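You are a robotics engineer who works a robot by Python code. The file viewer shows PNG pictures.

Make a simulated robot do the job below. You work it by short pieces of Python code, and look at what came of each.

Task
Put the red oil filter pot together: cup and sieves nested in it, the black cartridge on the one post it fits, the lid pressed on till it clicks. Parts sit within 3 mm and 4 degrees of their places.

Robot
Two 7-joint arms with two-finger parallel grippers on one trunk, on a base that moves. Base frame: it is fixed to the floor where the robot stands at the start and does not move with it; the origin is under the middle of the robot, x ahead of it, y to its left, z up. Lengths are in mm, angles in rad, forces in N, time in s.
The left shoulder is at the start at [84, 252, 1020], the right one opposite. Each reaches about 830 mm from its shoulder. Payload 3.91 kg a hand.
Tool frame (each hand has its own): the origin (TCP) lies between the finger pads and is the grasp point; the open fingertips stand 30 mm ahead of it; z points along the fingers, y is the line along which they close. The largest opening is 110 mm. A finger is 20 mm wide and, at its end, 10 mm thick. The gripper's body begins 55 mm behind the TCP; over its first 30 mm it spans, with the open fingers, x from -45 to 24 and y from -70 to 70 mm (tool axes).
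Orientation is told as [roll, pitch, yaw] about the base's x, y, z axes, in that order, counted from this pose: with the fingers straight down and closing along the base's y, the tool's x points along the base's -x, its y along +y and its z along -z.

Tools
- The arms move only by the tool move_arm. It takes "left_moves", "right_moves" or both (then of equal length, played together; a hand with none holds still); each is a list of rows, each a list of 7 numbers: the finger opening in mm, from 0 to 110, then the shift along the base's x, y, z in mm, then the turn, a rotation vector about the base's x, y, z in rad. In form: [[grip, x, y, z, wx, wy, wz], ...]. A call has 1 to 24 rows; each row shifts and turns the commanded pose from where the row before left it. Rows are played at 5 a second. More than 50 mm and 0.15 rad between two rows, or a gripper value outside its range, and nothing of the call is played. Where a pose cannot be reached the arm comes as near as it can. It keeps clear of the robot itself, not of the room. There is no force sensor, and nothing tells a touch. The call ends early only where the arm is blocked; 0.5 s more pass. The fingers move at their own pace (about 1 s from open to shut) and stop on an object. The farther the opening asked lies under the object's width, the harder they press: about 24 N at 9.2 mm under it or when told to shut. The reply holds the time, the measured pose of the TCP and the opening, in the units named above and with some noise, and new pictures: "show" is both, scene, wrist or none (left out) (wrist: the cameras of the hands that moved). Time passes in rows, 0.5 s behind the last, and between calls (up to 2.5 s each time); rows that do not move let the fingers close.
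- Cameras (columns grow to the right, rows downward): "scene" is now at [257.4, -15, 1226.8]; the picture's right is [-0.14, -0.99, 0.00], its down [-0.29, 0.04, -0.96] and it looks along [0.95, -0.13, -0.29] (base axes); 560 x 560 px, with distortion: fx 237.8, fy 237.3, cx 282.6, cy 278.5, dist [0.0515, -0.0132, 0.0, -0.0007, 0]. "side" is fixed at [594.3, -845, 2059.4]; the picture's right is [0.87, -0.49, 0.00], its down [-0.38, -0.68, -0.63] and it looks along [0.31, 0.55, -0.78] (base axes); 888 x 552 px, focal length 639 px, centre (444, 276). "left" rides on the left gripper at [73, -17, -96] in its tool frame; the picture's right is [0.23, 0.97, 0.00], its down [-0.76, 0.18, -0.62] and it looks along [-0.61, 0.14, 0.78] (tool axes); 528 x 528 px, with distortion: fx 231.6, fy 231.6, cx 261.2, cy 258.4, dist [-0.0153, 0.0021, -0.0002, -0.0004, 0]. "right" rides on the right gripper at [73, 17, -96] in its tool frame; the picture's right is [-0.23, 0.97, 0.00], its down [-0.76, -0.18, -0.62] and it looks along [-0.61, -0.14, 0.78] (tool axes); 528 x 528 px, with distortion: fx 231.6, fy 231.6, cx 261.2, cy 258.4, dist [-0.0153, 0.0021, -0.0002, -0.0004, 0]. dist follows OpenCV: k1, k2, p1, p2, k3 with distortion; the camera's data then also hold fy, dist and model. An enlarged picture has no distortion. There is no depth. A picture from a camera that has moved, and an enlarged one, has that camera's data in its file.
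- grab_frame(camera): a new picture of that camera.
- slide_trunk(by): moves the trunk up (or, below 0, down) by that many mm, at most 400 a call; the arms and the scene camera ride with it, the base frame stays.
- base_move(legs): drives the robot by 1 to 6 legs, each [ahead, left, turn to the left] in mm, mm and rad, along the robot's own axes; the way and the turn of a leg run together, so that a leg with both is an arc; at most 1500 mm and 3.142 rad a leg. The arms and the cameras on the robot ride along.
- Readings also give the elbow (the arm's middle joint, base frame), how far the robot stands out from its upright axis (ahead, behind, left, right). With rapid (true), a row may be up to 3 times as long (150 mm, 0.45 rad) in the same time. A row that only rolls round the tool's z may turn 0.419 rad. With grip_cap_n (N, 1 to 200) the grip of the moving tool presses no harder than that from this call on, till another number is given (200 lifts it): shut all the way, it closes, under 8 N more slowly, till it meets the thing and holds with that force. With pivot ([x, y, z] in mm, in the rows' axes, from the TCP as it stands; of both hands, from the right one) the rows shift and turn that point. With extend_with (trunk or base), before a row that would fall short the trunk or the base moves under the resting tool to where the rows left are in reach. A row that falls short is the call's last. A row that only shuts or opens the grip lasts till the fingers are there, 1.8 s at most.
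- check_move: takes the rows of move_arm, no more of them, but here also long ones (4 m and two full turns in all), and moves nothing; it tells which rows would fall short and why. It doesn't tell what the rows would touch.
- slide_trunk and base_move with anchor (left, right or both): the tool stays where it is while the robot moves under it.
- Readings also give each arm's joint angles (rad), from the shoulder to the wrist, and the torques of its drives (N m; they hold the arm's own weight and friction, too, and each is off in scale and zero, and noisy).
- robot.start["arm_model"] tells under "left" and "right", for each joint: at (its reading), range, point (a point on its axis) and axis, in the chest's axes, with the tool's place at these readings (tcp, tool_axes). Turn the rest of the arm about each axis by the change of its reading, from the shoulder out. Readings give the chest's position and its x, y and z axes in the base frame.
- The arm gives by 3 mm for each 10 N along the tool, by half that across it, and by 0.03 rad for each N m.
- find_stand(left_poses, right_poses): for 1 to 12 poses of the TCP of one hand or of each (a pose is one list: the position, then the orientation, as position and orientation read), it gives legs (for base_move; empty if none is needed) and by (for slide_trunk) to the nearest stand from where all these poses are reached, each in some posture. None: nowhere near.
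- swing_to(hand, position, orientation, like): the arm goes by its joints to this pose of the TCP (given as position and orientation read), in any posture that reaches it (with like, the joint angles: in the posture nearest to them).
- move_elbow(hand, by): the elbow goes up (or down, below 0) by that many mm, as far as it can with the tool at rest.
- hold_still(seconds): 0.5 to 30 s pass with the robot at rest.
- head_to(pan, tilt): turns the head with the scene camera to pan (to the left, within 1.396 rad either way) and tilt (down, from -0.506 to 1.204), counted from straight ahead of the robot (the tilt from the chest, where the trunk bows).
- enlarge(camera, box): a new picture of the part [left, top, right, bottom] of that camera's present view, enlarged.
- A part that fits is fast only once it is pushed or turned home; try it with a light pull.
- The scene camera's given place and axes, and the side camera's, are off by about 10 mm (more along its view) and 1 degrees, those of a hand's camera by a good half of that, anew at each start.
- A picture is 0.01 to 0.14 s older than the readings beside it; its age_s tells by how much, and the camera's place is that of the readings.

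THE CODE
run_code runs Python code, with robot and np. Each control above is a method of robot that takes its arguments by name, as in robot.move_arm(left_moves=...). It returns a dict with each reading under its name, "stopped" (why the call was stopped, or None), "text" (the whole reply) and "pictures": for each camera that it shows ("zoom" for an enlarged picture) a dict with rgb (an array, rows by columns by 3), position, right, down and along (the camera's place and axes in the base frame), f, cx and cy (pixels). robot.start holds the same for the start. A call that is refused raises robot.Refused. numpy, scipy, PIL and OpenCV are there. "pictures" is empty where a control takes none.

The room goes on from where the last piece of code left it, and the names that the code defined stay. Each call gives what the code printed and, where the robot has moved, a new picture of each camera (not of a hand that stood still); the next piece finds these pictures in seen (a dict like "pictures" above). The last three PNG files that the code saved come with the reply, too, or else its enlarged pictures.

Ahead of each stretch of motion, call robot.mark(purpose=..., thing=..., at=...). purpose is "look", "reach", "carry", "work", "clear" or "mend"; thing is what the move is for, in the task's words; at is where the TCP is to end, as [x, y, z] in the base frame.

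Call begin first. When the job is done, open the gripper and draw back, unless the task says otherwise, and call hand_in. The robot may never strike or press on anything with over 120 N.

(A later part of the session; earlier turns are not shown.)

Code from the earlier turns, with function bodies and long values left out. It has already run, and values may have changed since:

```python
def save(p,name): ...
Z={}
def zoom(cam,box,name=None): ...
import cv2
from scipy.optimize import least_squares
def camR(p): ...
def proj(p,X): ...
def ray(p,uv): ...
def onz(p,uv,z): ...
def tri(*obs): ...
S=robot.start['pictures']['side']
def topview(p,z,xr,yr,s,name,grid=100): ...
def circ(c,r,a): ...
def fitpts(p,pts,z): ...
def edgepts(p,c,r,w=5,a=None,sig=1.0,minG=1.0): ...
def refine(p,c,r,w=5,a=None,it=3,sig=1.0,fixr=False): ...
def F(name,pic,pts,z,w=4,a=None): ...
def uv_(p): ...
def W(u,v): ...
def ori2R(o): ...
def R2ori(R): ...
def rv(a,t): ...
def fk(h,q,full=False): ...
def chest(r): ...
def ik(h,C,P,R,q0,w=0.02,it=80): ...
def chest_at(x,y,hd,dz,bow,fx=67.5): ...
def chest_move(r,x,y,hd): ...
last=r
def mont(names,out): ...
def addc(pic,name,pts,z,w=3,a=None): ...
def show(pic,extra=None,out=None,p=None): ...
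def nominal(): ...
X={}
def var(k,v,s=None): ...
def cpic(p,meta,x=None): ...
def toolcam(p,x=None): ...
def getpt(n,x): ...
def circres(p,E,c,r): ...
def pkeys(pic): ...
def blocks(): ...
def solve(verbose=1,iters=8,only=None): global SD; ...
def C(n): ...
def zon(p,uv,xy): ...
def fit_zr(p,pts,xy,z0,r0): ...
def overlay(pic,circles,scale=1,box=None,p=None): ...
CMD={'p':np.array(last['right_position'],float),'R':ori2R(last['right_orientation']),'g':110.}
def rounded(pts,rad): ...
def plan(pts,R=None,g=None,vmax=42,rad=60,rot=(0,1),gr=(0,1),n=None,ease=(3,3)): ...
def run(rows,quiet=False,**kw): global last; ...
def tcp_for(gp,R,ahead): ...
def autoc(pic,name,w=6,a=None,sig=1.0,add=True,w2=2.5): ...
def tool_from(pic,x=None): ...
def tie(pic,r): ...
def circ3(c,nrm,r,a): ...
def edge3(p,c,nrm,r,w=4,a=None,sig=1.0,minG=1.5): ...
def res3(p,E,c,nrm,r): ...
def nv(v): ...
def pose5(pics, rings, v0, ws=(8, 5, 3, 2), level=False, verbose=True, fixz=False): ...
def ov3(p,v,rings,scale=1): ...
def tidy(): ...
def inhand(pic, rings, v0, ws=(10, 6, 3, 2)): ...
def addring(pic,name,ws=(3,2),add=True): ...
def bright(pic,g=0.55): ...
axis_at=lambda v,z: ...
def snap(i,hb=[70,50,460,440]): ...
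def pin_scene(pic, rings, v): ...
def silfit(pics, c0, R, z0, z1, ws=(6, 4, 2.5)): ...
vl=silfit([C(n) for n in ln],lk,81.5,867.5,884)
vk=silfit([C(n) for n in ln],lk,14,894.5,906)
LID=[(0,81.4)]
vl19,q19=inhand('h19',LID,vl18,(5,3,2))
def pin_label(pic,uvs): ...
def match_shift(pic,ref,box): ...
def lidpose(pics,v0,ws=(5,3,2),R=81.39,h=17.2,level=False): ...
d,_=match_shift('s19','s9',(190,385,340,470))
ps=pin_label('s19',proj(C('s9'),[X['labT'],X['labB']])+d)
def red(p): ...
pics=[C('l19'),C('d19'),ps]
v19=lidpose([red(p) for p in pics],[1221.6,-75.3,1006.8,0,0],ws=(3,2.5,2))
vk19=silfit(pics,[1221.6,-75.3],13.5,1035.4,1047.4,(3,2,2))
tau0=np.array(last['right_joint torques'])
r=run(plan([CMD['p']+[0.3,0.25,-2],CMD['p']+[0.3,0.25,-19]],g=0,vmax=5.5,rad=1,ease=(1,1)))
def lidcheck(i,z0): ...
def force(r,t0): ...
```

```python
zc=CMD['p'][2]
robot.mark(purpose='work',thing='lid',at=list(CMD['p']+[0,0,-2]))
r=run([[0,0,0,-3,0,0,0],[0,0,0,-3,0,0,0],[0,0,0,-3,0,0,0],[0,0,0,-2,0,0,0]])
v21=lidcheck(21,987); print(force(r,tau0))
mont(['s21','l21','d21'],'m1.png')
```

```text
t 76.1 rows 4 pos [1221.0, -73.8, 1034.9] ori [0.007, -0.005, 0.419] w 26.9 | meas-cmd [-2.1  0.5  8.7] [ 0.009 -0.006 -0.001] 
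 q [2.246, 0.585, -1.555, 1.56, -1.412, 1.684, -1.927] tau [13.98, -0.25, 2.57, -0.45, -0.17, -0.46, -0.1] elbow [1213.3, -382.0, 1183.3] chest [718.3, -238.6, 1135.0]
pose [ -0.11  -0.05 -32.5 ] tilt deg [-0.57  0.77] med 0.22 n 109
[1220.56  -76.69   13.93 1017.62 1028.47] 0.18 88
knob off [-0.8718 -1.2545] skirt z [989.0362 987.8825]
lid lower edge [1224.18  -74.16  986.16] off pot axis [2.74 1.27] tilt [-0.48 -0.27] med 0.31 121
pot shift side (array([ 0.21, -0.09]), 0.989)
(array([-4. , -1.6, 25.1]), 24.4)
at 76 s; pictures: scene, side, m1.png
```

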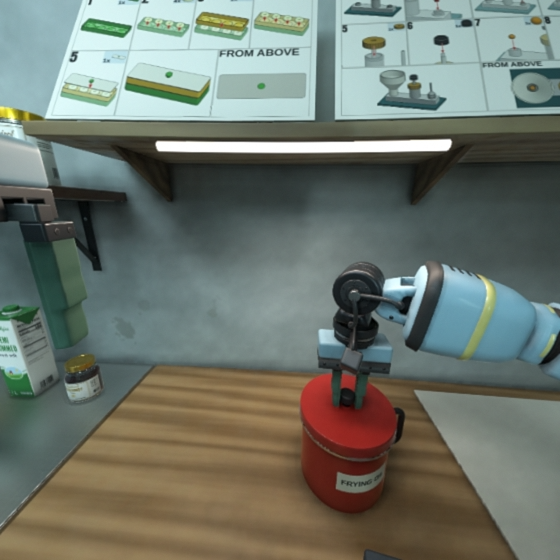

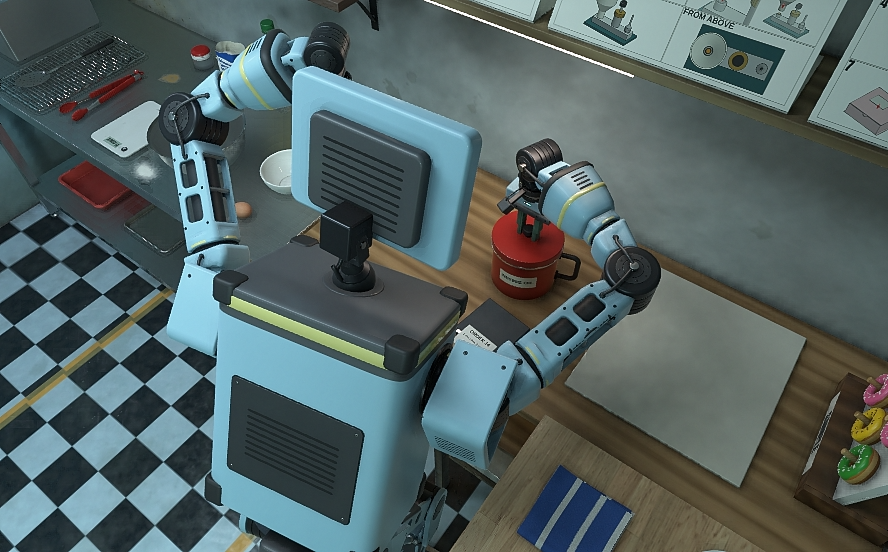

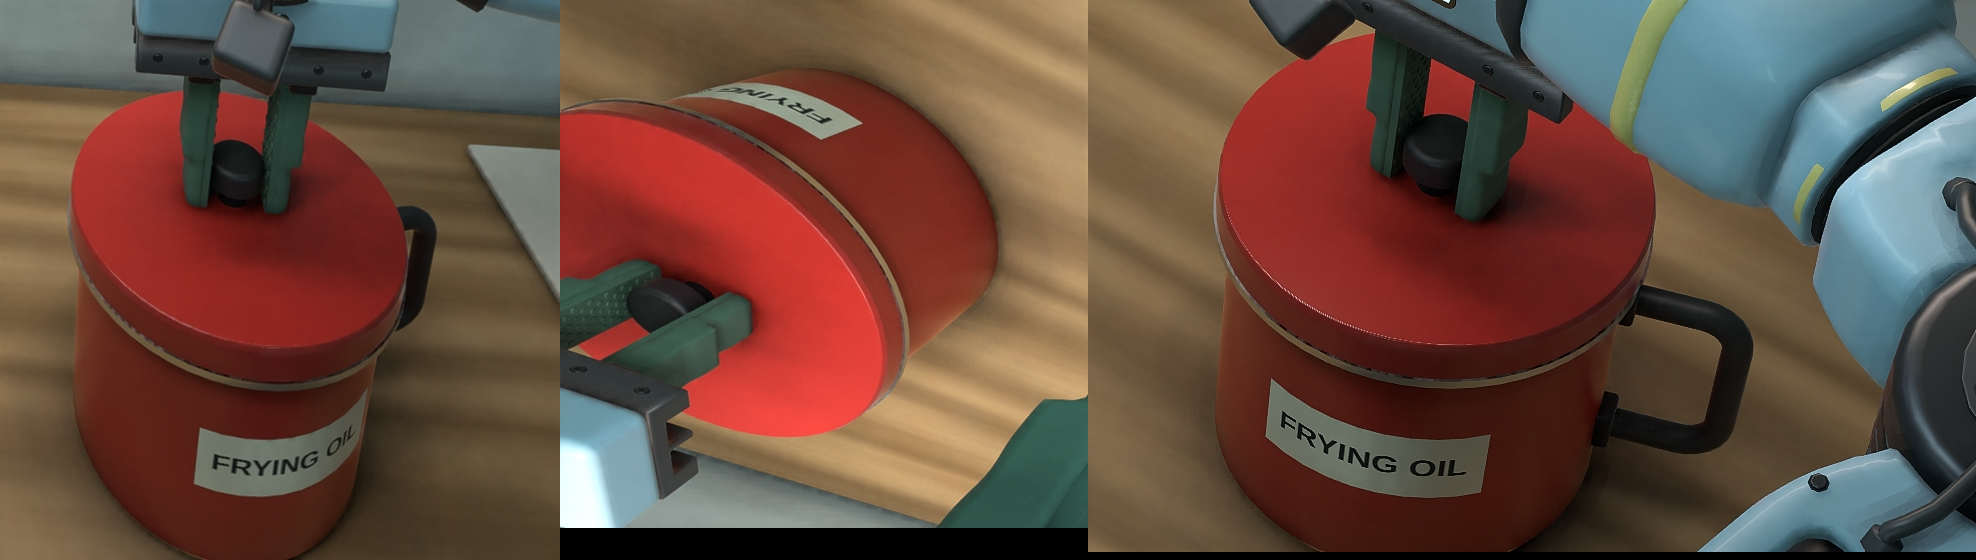

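```python
robot.mark(purpose='work',thing='lid',at=list(np.r_[CMD['p'][:2],1039]))
dz=1039.0-CMD['p'][2]
r=run([[0,0,0,dz*f,0,0,0] for f in (0.35,0.35,0.2,0.1)])
v22=lidcheck(22,987.5); print(force(r,tau0))
for n in ('d20','d21','d22'): print(n,'knob',match_shift(n,'d21',(318,118,368,190)),'label',match_shift(n,'d7',(170,395,410,505)))
mont(['s22','l22','d22'],'m1.png')
mont([cv2.resize(Z[n]['rgb'][300:420,220:420],None,fx=3,fy=3,interpolation=cv2.INTER_CUBIC) for n in('d20','d21','d22')],'m2.png')
```

```text
t 77.4 rows 4 pos [1223.1, -74.7, 1039.2] ori [-0.002, 0.002, 0.418] w 26.9 | meas-cmd [ 0.  -0.5  0.2] [-0.002 -0.003 -0.002] 
 q [2.253, 0.579, -1.552, 1.55, -1.405, 1.702, -1.93] tau [26.0, -0.77, 11.52, -0.42, 0.0, 0.06, 0.0] elbow [1211.1, -378.3, 1185.5] chest [719.3, -238.5, 1135.3]
pose [ -0.1    0.03 -32.55] tilt deg [-0.85  0.52] med 0.2 n 113
[1223.16  -74.96   12.4  1012.63 1031.46] 0.38 110
knob off [1.7258 0.4764] skirt z [984.0421 990.8735]
lid lower edge [1222.2   -76.48  990.18] off pot axis [ 0.77 -1.04] tilt [-0.13  0.42] med 0.39 156
pot shift side (array([ 1.82, -0.07]), 0.987)
(array([ 0.2, -0.3, -0.9]), -1.0)
d20 knob (array([ 1.58, -3.52]), 0.963) label (array([ 0.19, -0.08]), 0.99)
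d21 knob (array([0.02, 0.02]), 1.0) label (array([ 0.21, -0.09]), 0.989)
d22 knob (array([ 4.64, -7.7 ]), 0.975) label (array([ 1.82, -0.07]), 0.986)
at 77 s; pictures: scene, right, side, m1.png, m2.png
```

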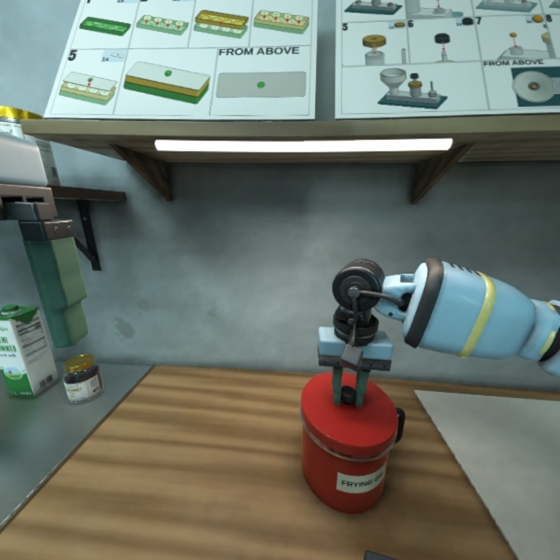

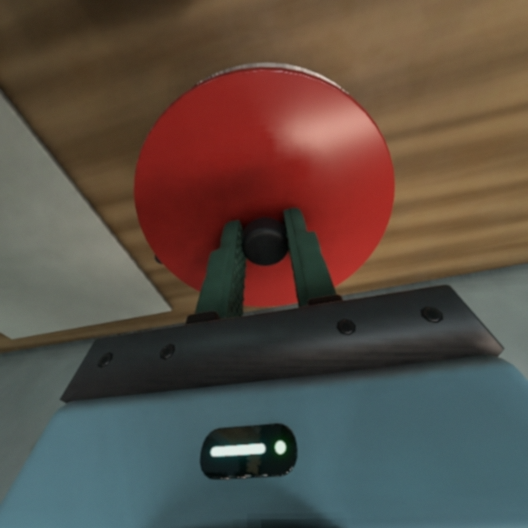

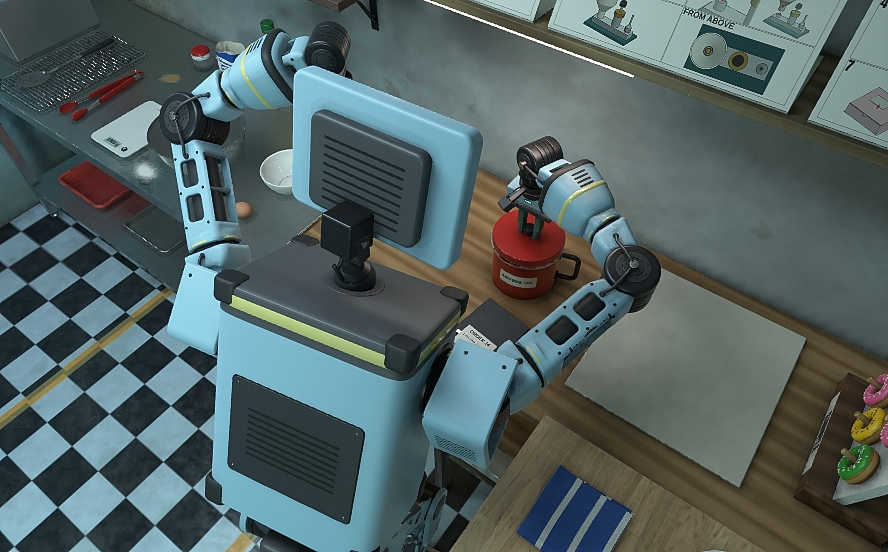

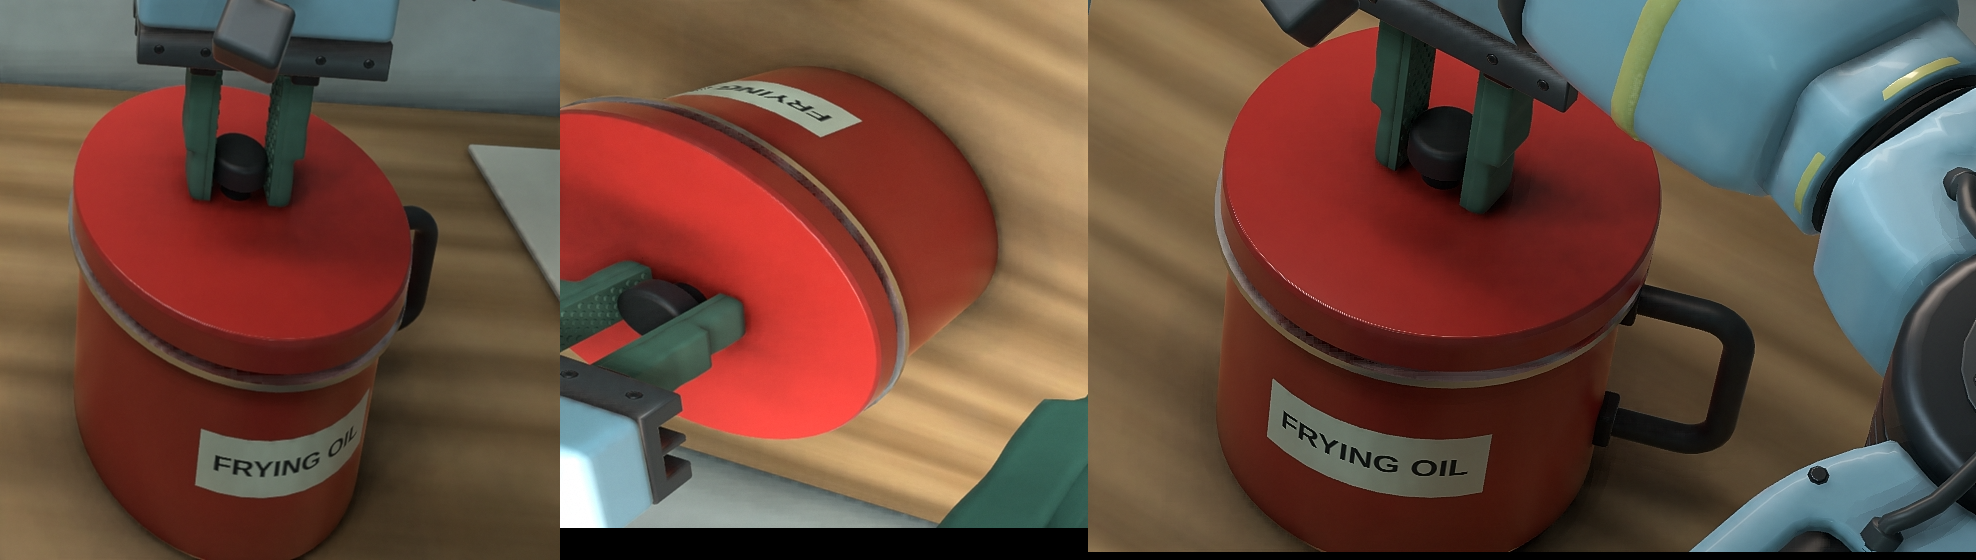

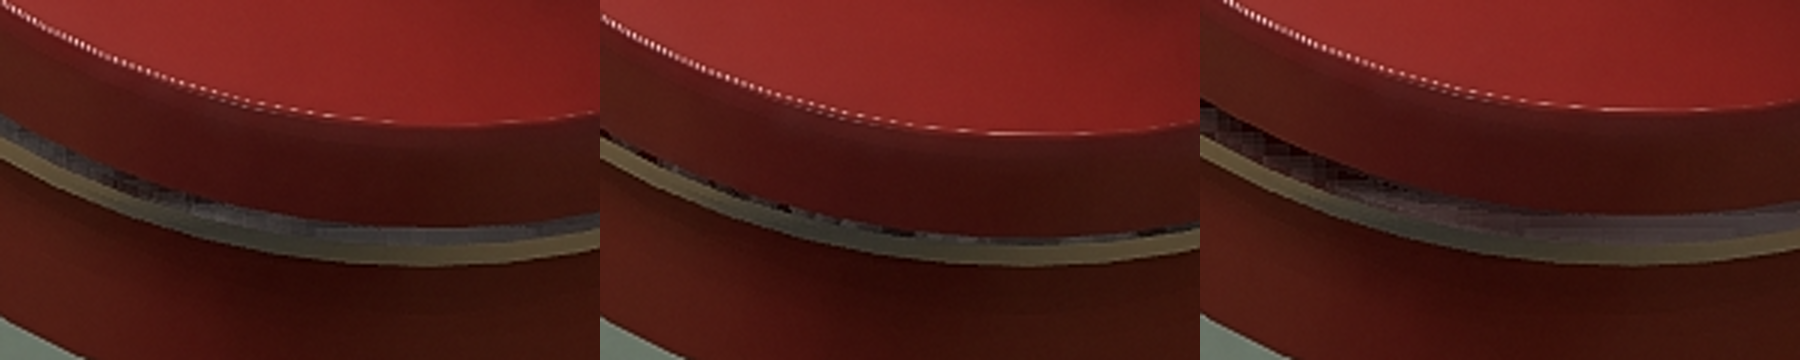

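```python
POT0=X['pot'].copy(); LAB0=np.array([X['labT'],X['labB']])
def potstate(i):
    p=C(f'd{i}'); sh,_=match_shift(f'd{i}','d7',(170,395,410,505)); sh2,_=match_shift(f'd{i}','d7',(590,330,680,460))
    c=LAB0.mean(0); d=onz(p,proj(p,c)[0]+sh,c[2])[0]-c; return d,sh,sh2
def pinned(i):
    d,sh,sh2=potstate(i); out=[C(f'd{i}')]
    for pic,ref,box in ((f'l{i}','l7',(190,78,310,140)),(f's{i}','s9',(190,400,340,470))):
        s,_=match_shift(pic,ref,box); p=C(pic); e=(proj(C(ref),LAB0)+s-proj(p,LAB0+d)).mean(0); p['cx']+=e[0]; p['cy']+=e[1]; out.append(p)
    return d,out
def lidrel(i,z0):
    d,pics=pinned(i); c=POT0+d
    v=lidpose([red(p) for p in pics],[c[0],c[1],z0,0,0],ws=(4,3,2,2))
    print(i,'pot shift',d.round(2),'lid-pot',(v[:2]-c[:2]).round(2),'skirt z',v[2].round(2),'tilt',np.degrees(v[3:]).round(2)); return v,pics,c
for i,z0 in((20,988.5),(21,987),(22,990)): v,pics,c=lidrel(i,z0); print(potstate(i)[1:])
v,pics,c=lidrel(21,987)
mont([ov3(p,v,[(0,81.39),(17.2,81.39)],2)[a:a+560,b:b+640] for p,(a,b) in zip(pics,[(260,260),(200,100),(260,130)])],'m1.png')
```

```text
lid lower edge [1221.77  -75.39  988.45] off pot axis [0.34 0.05] tilt [ 0.38 -0.22] med 0.46 317
20 pot shift [ 0.08 -0.    0.  ] lid-pot [0.26 0.05] skirt z 988.45 tilt [ 0.38 -0.22]
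(array([ 0.19, -0.08]), array([0.2 , 0.09]))
lid lower edge [1221.27  -75.53  986.82] off pot axis [-0.17 -0.09] tilt [-0.   -0.03] med 0.5 302
21 pot shift [ 0.09 -0.    0.  ] lid-pot [-0.26 -0.09] skirt z 986.82 tilt [-0.   -0.03]
(array([ 0.21, -0.09]), array([0.21, 0.09]))
lid lower edge [1222.4   -76.28  990.91] off pot axis [ 0.97 -0.84] tilt [0.01 0.23] med 0.5 300
22 pot shift [ 0.63 -0.3   0.  ] lid-pot [ 0.34 -0.54] skirt z 990.91 tilt [0.01 0.23]
(array([ 1.82, -0.07]), array([ 1.56, -0.39]))
lid lower edge [1221.27  -75.53  986.82] off pot axis [-0.17 -0.09] tilt [-0.   -0.03] med 0.5 302
21 pot shift [ 0.09 -0.    0.  ] lid-pot [-0.26 -0.09] skirt z 986.82 tilt [-0.   -0.03]
at 77 s; pictures: m1.png
```

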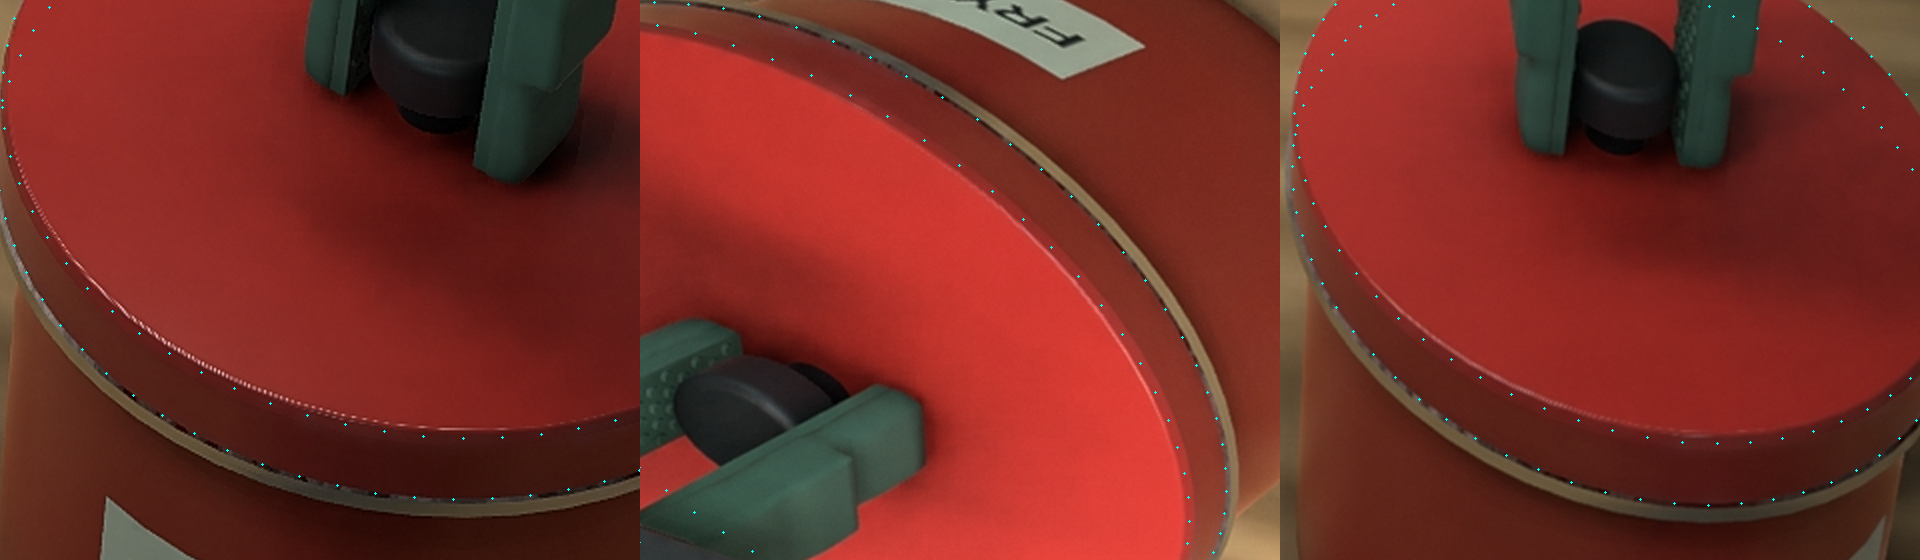

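```python
robot.mark(purpose='mend',thing='lid',at=list(CMD['p']+[-0.3,0.5,15]))
r=run(plan([CMD['p']+[-0.3,0.5,15]],g=0,vmax=7,ease=(1,1)))
tau1=np.array(r['right_joint torques'])
snap(23); vh,q=inhand('h23',LID,vl19,(5,3,2)); v23,pics,c=lidrel(23,1005.9)
mont([ov3(p,v23,[(0,81.39),(17.2,81.39)],2)[a:a+560,b:b+640] for p,(a,b) in zip(pics,[(260,260),(200,100),(260,130)])],'m1.png')
```

```text
t 78.5 rows 4 pos [1222.3, -74.5, 1055.3] ori [-0.002, 0.002, 0.418] w 26.9 | meas-cmd [-0.5 -0.8  1.3] [-0.002 -0.003 -0.002] 
 q [2.276, 0.569, -1.538, 1.531, -1.389, 1.73, -1.934] tau [25.37, -1.02, 11.74, -0.71, 0.12, 0.01, -0.05] elbow [1209.2, -373.9, 1192.6] chest [719.5, -238.4, 1135.3]
pose [  0.72  -0.62 -32.33] tilt deg [-0.03 -0.15] med 0.21 n 115
lid lower edge [1222.87  -75.03 1006.01] off pot axis [1.44 0.4 ] tilt [-0.22  0.01] med 0.26 322
23 pot shift [ 0.63 -0.3   0.  ] lid-pot [0.81 0.71] skirt z 1006.01 tilt [-0.22  0.01]
at 79 s; pictures: scene, right, side, m1.png
```

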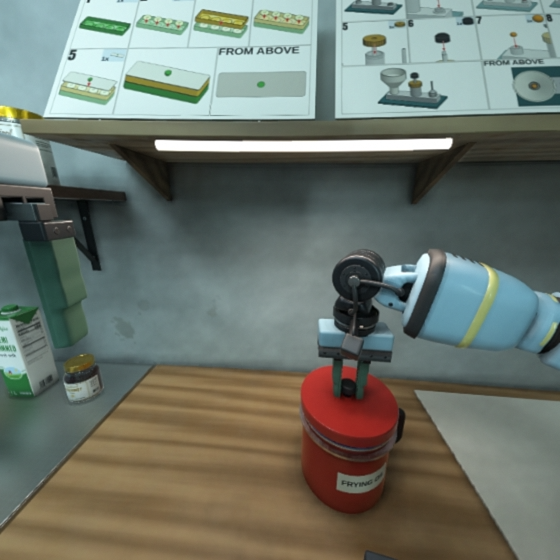

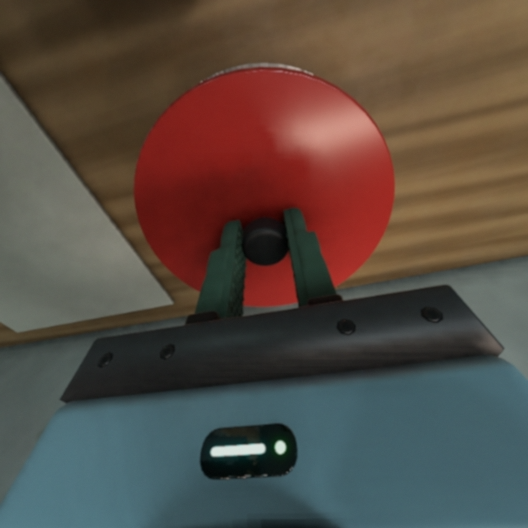

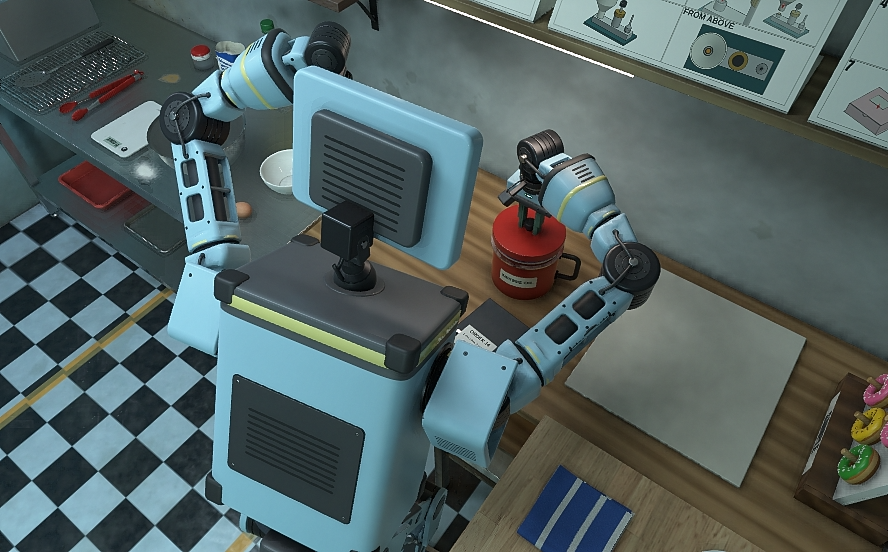

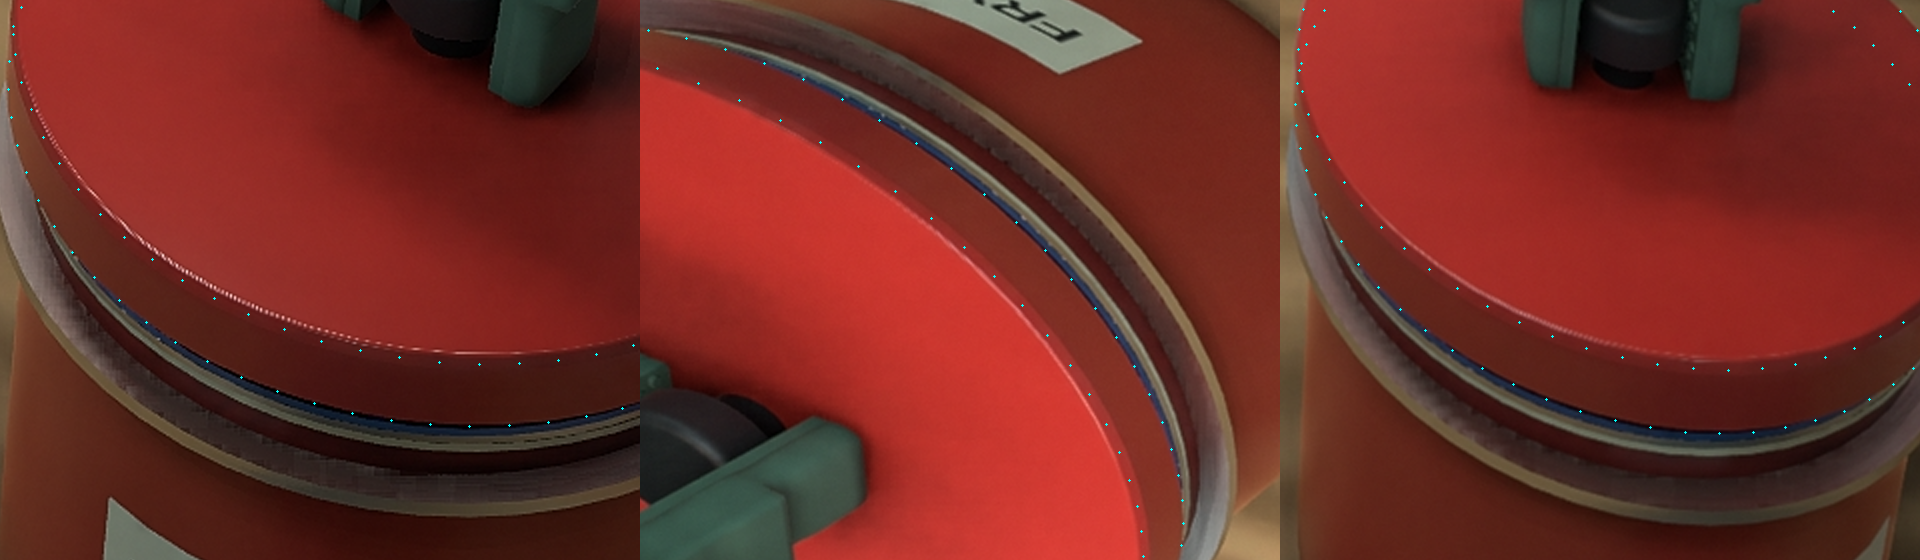

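```python
robot.mark(purpose='work',thing='lid',at=list(CMD['p']+[-0.6,-0.6,-19]))
rows=[[0,-0.6,-0.6,-2,0,0,0],[0,0,0,-5,0,0,0],[0,0,0,-5,0,0,0],[0,0,0,-5,0,0,0],[0,0,0,-4,0,0,0],[0,0,0,-4,0,0,0],[0,0,0,-4,0,0,0],[0,0,0,-3,0,0,0],[0,0,0,-2,0,0,0]]
r=run(rows); print(force(r,tau1))
snap(24); vh24,q=inhand('h24',LID,vh,(5,3,2)); v24,pics,c=lidrel(24,986.8)
for n in ('d21','d24'): print(n,'knob',match_shift(n,'d21',(318,118,368,190)))
mont(['s24','l24','d24'],'m1.png')
mont([cv2.resize(Z[n]['rgb'][300:420,220:420],None,fx=3,fy=3,interpolation=cv2.INTER_CUBIC) for n in('d21','d24')],'m2.png')
```

```text
t 80.5 rows 9 pos [1221.6, -74.4, 1034.7] ori [0.001, -0.01, 0.418] w 26.9 | meas-cmd [-0.6 -0.1 14.7] [ 0.006 -0.013 -0.002] 
 q [2.239, 0.583, -1.546, 1.56, -1.424, 1.693, -1.923] tau [7.07, -1.55, 0.06, 1.07, 0.35, -1.05, -0.1] elbow [1211.6, -380.5, 1180.1] chest [718.2, -238.1, 1135.3]
(array([ 0.7,  0.2, 37. ]), 37.1)
pose [ -0.15   0.01 -31.97] tilt deg [-0.39  0.43] med 0.19 n 110
lid lower edge [1221.85  -75.68  986.69] off pot axis [ 0.42 -0.25] tilt [-0.17 -0.23] med 0.49 304
24 pot shift [ 0.61 -0.31  0.  ] lid-pot [-0.19  0.06] skirt z 986.69 tilt [-0.17 -0.23]
d21 knob (array([0.02, 0.02]), 1.0)
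d24 knob (array([ 1.31, -0.14]), 0.98)
at 81 s; pictures: scene, right, side, m1.png, m2.png
```

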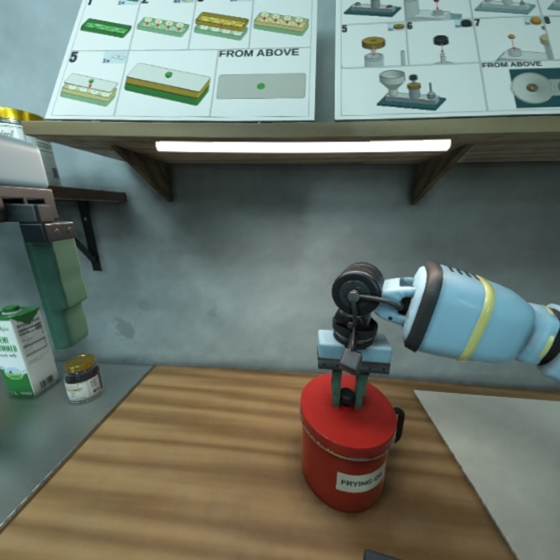

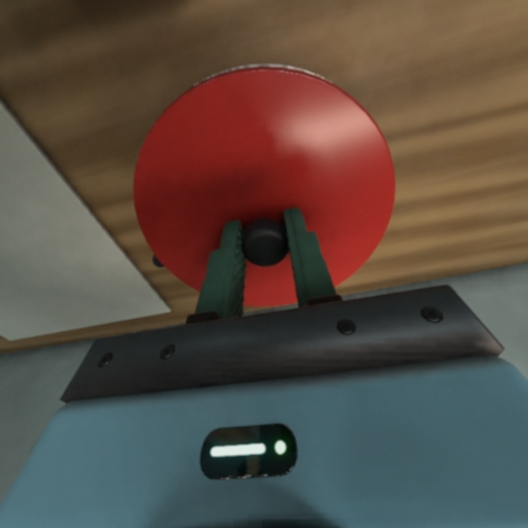

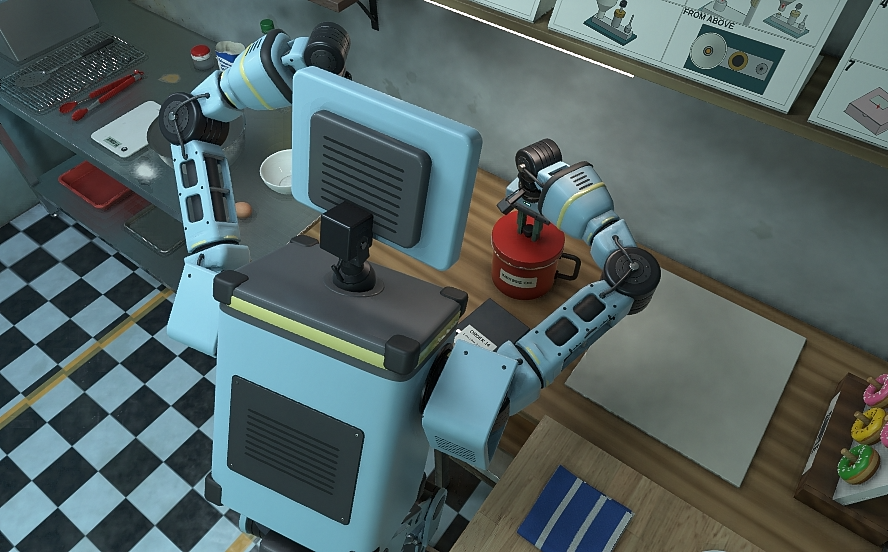

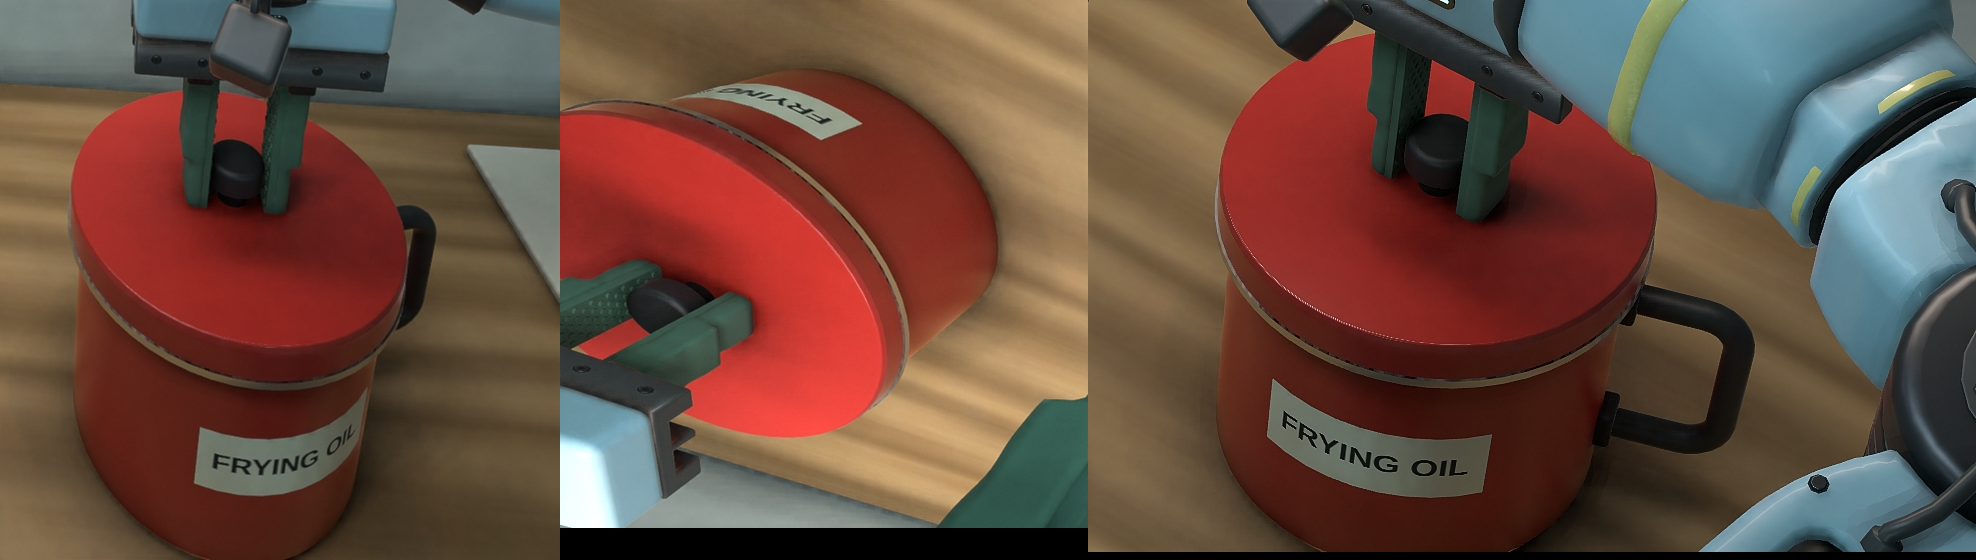

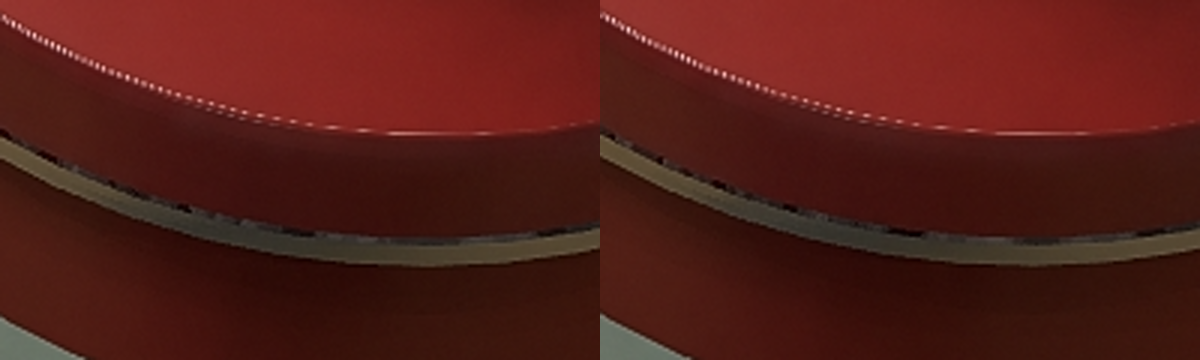

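```python
robot.mark(purpose='work',thing='lid',at=list(np.r_[CMD['p'][:2],1035.8]))
dz=1035.8-CMD['p'][2]
r=run([[0,0,0,dz*f,0,0,0] for f in (0.3,0.3,0.22,0.12,0.06)]); print(force(r,tau1))
snap(25); vh25,q=inhand('h25',LID,vh,(5,3,2)); v25,pics,c=lidrel(25,987.3)
for n in ('d24','d25'): print(n,'knob',match_shift(n,'d21',(318,118,368,190)),'label',match_shift(n,'d7',(170,395,410,505)))
mont([cv2.resize(Z[n]['rgb'][300:420,220:420],None,fx=3,fy=3,interpolation=cv2.INTER_CUBIC) for n in('d24','d25')],'m2.png')
```

```text
t 81.6 rows 5 pos [1221.8, -74.3, 1034.7] ori [0.001, 0.0, 0.416] w 26.9 | meas-cmd [-0.4  0.  -1.1] [ 0.002 -0.004 -0.004] 
 q [2.239, 0.581, -1.543, 1.559, -1.417, 1.702, -1.922] tau [26.24, -1.52, 12.8, -0.69, 0.23, -0.23, -0.08] elbow [1212.9, -379.6, 1180.0] chest [721.1, -239.2, 1136.1]
(array([ 0.4, -1.4, -2. ]), -2.2)
pose [  0.75  -0.68 -31.79] tilt deg [-0.26 -0.32] med 0.25 n 114
lid lower edge [1221.58  -75.79  987.02] off pot axis [ 0.15 -0.35] tilt [ 0.04 -0.09] med 0.49 310
25 pot shift [ 0.62 -0.3   0.  ] lid-pot [-0.47 -0.05] skirt z 987.02 tilt [ 0.04 -0.09]
d24 knob (array([ 1.31, -0.14]), 0.98) label (array([ 1.78, -0.05]), 0.985)
d25 knob (array([ 1.39, -0.2 ]), 0.975) label (array([ 1.79, -0.07]), 0.983)
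at 82 s; pictures: scene, side, m2.png
```

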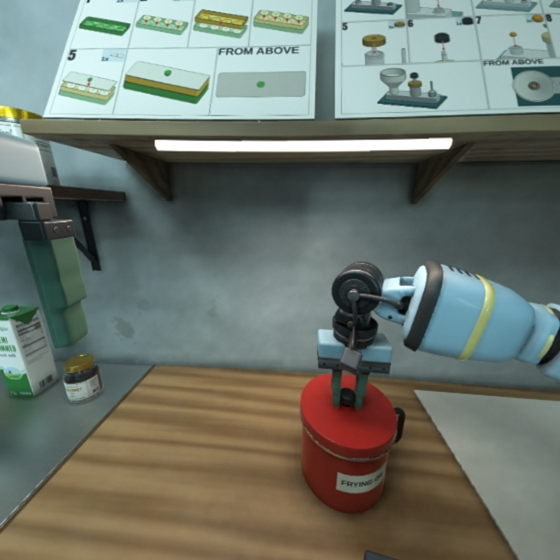

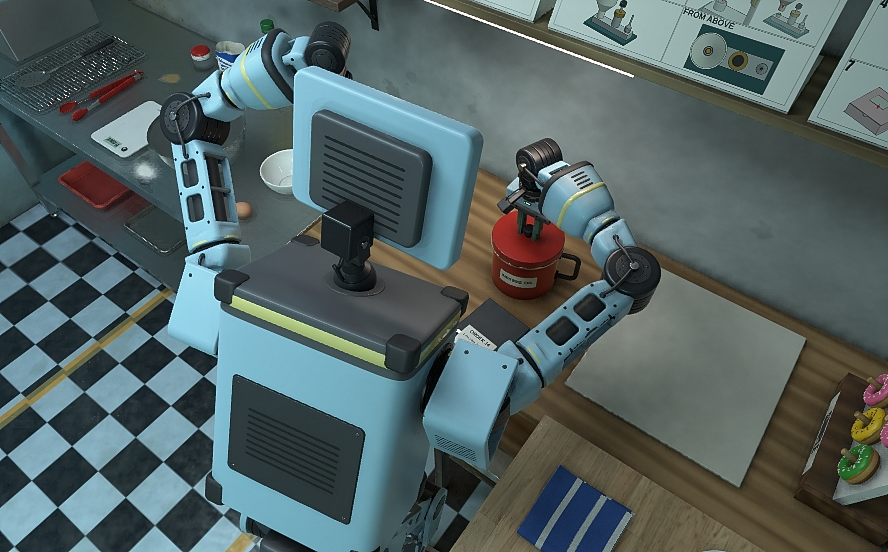

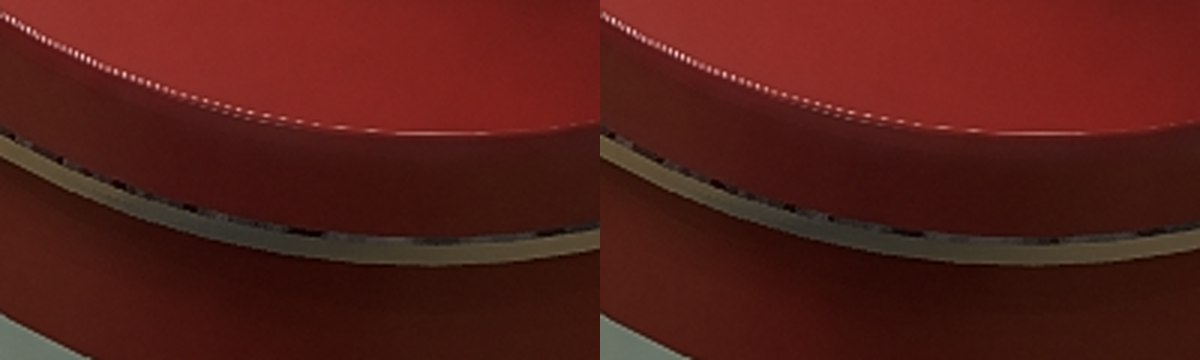

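```python
r=run([[0,0,0,0.9,0,0,0]]); print(force(r,tau1))
snap(26); vh26,q=inhand('h26',LID,vh,(5,3,2)); v26,pics,c=lidrel(26,987.3)
for n in ('d25','d26'): print(n,'knob',match_shift(n,'d21',(318,118,368,190)),'label',match_shift(n,'d7',(170,395,410,505)),'hand',match_shift(n,'d25',(370,20,470,120)),'wrist',match_shift(n,'d25',(520,20,760,180)))
mont([cv2.resize(Z[n]['rgb'][300:420,220:420],None,fx=3,fy=3,interpolation=cv2.INTER_CUBIC) for n in('d25','d26')],'m2.png')
```

```text
t 81.9 rows 1 pos [1221.8, -74.3, 1034.7] ori [0.001, 0.001, 0.416] w 26.9 | meas-cmd [-0.4  0.  -2. ] [ 0.001 -0.003 -0.004] 
 q [2.239, 0.581, -1.543, 1.557, -1.415, 1.702, -1.922] tau [27.87, -1.67, 14.46, -0.51, 0.23, -0.48, -0.11] elbow [1212.9, -379.6, 1180.0] chest [721.2, -239.1, 1136.2]
(array([ 1.7, -1. , -6. ]), -6.1)
pose [  0.76  -0.73 -31.84] tilt deg [-0.44 -0.36] med 0.25 n 116
lid lower edge [1221.8   -75.57  986.72] off pot axis [ 0.37 -0.14] tilt [-0.08 -0.11] med 0.49 304
26 pot shift [ 0.62 -0.3   0.  ] lid-pot [-0.26  0.16] skirt z 986.72 tilt [-0.08 -0.11]
d25 knob (array([ 1.39, -0.2 ]), 0.975) label (array([ 1.79, -0.07]), 0.983) hand (array([ 0.01, -0.  ]), 1.0) wrist (array([-0.01, -0.01]), 1.0)
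d26 knob (array([ 1.35, -0.22]), 0.975) label (array([ 1.79, -0.08]), 0.982) hand (array([ 0.25, -0.32]), 0.989) wrist (array([-0.09, -0.32]), 0.997)
at 82 s; pictures: scene, side, m2.png
```

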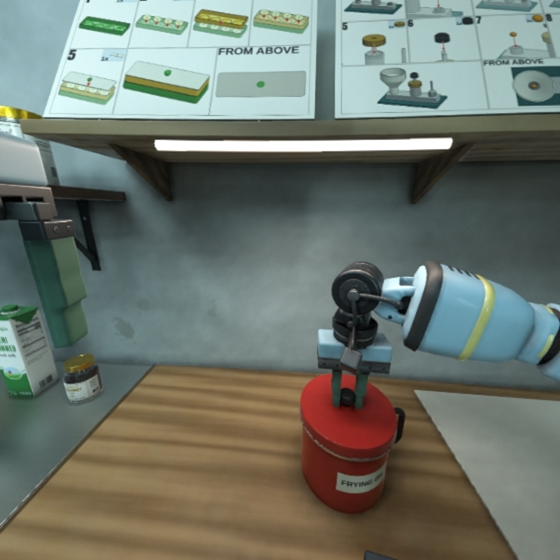

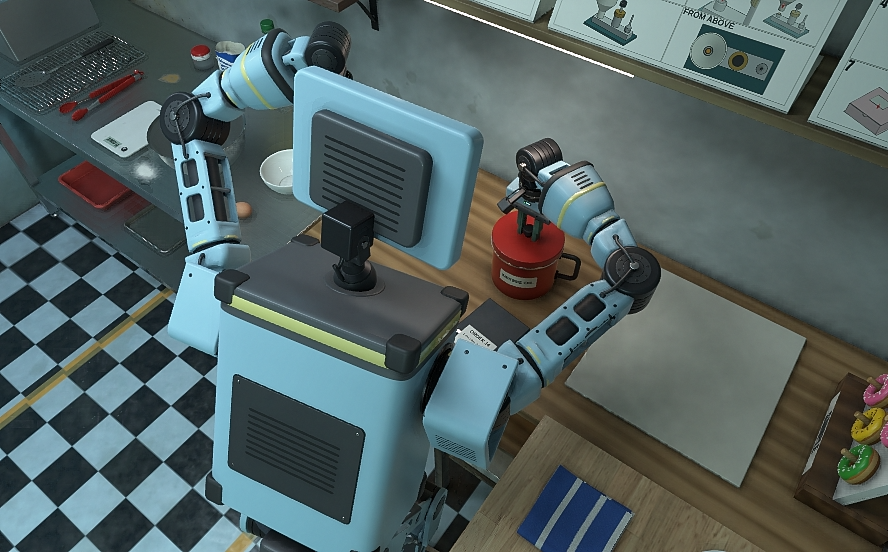

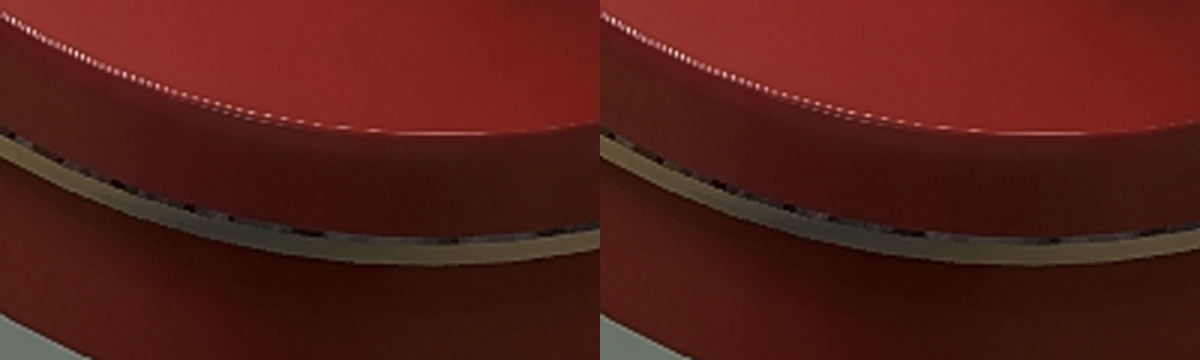

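```python
end=CMD['p']+[-110,-70,115]
robot.mark(purpose='clear',thing='lid',at=list(end))
pre=[[0,0,0,-2,0,0,0],[55,0,0,0,0,0,0]]
sv=dict(CMD); CMD['p']=CMD['p']+[0,0,-2]; CMD['g']=55
rows=plan([CMD['p']+[0,0,70],end],None,80,vmax=36,rad=35,gr=(0.3,0.9),ease=(2,3)); CMD.update(sv)
print(robot.check_move(right_moves=pre+rows)['text'])
r=run(pre+rows)
snap(27); v27,pics,c=lidrel(27,987)
print('knob',match_shift('d27','d21',(325,118,362,190)),'label',match_shift('d27','d7',(170,395,410,505)))
mont(['s27','l27','d27'],'m1.png')
df=np.abs(seen['side']['rgb'].astype(int)-S['rgb'].astype(int)).sum(-1)
now=robot.grab_frame(camera='side')['pictures']['side']; mont([S['rgb'],now['rgb']],'m2.png')
```

```text
every row is in reach
t 85.1 rows 11 pos [1110.4, -145.8, 1152.6] ori [0.005, 0.006, 0.417] w 80.1 | meas-cmd [-1.8 -1.5  0.9] [ 0.003  0.003 -0.003] 
 q [2.574, 0.682, -1.517, 1.894, -1.056, 1.787, -1.63] tau [18.35, -1.84, 9.91, -2.69, 0.06, -0.04, -0.07] elbow [1189.6, -434.2, 1259.7] chest [721.8, -238.1, 1132.6]
lid lower edge [1222.    -75.4   986.73] off pot axis [0.56 0.04] tilt [-0.24 -0.1 ] med 0.48 327
27 pot shift [ 0.62 -0.3   0.  ] lid-pot [-0.05  0.33] skirt z 986.73 tilt [-0.24 -0.1 ]
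knob (array([457.7 , -72.24]), 0.718) label (array([ 1.78, -0.07]), 0.982)
at 85 s; pictures: scene, right, side, m1.png, m2.png
```

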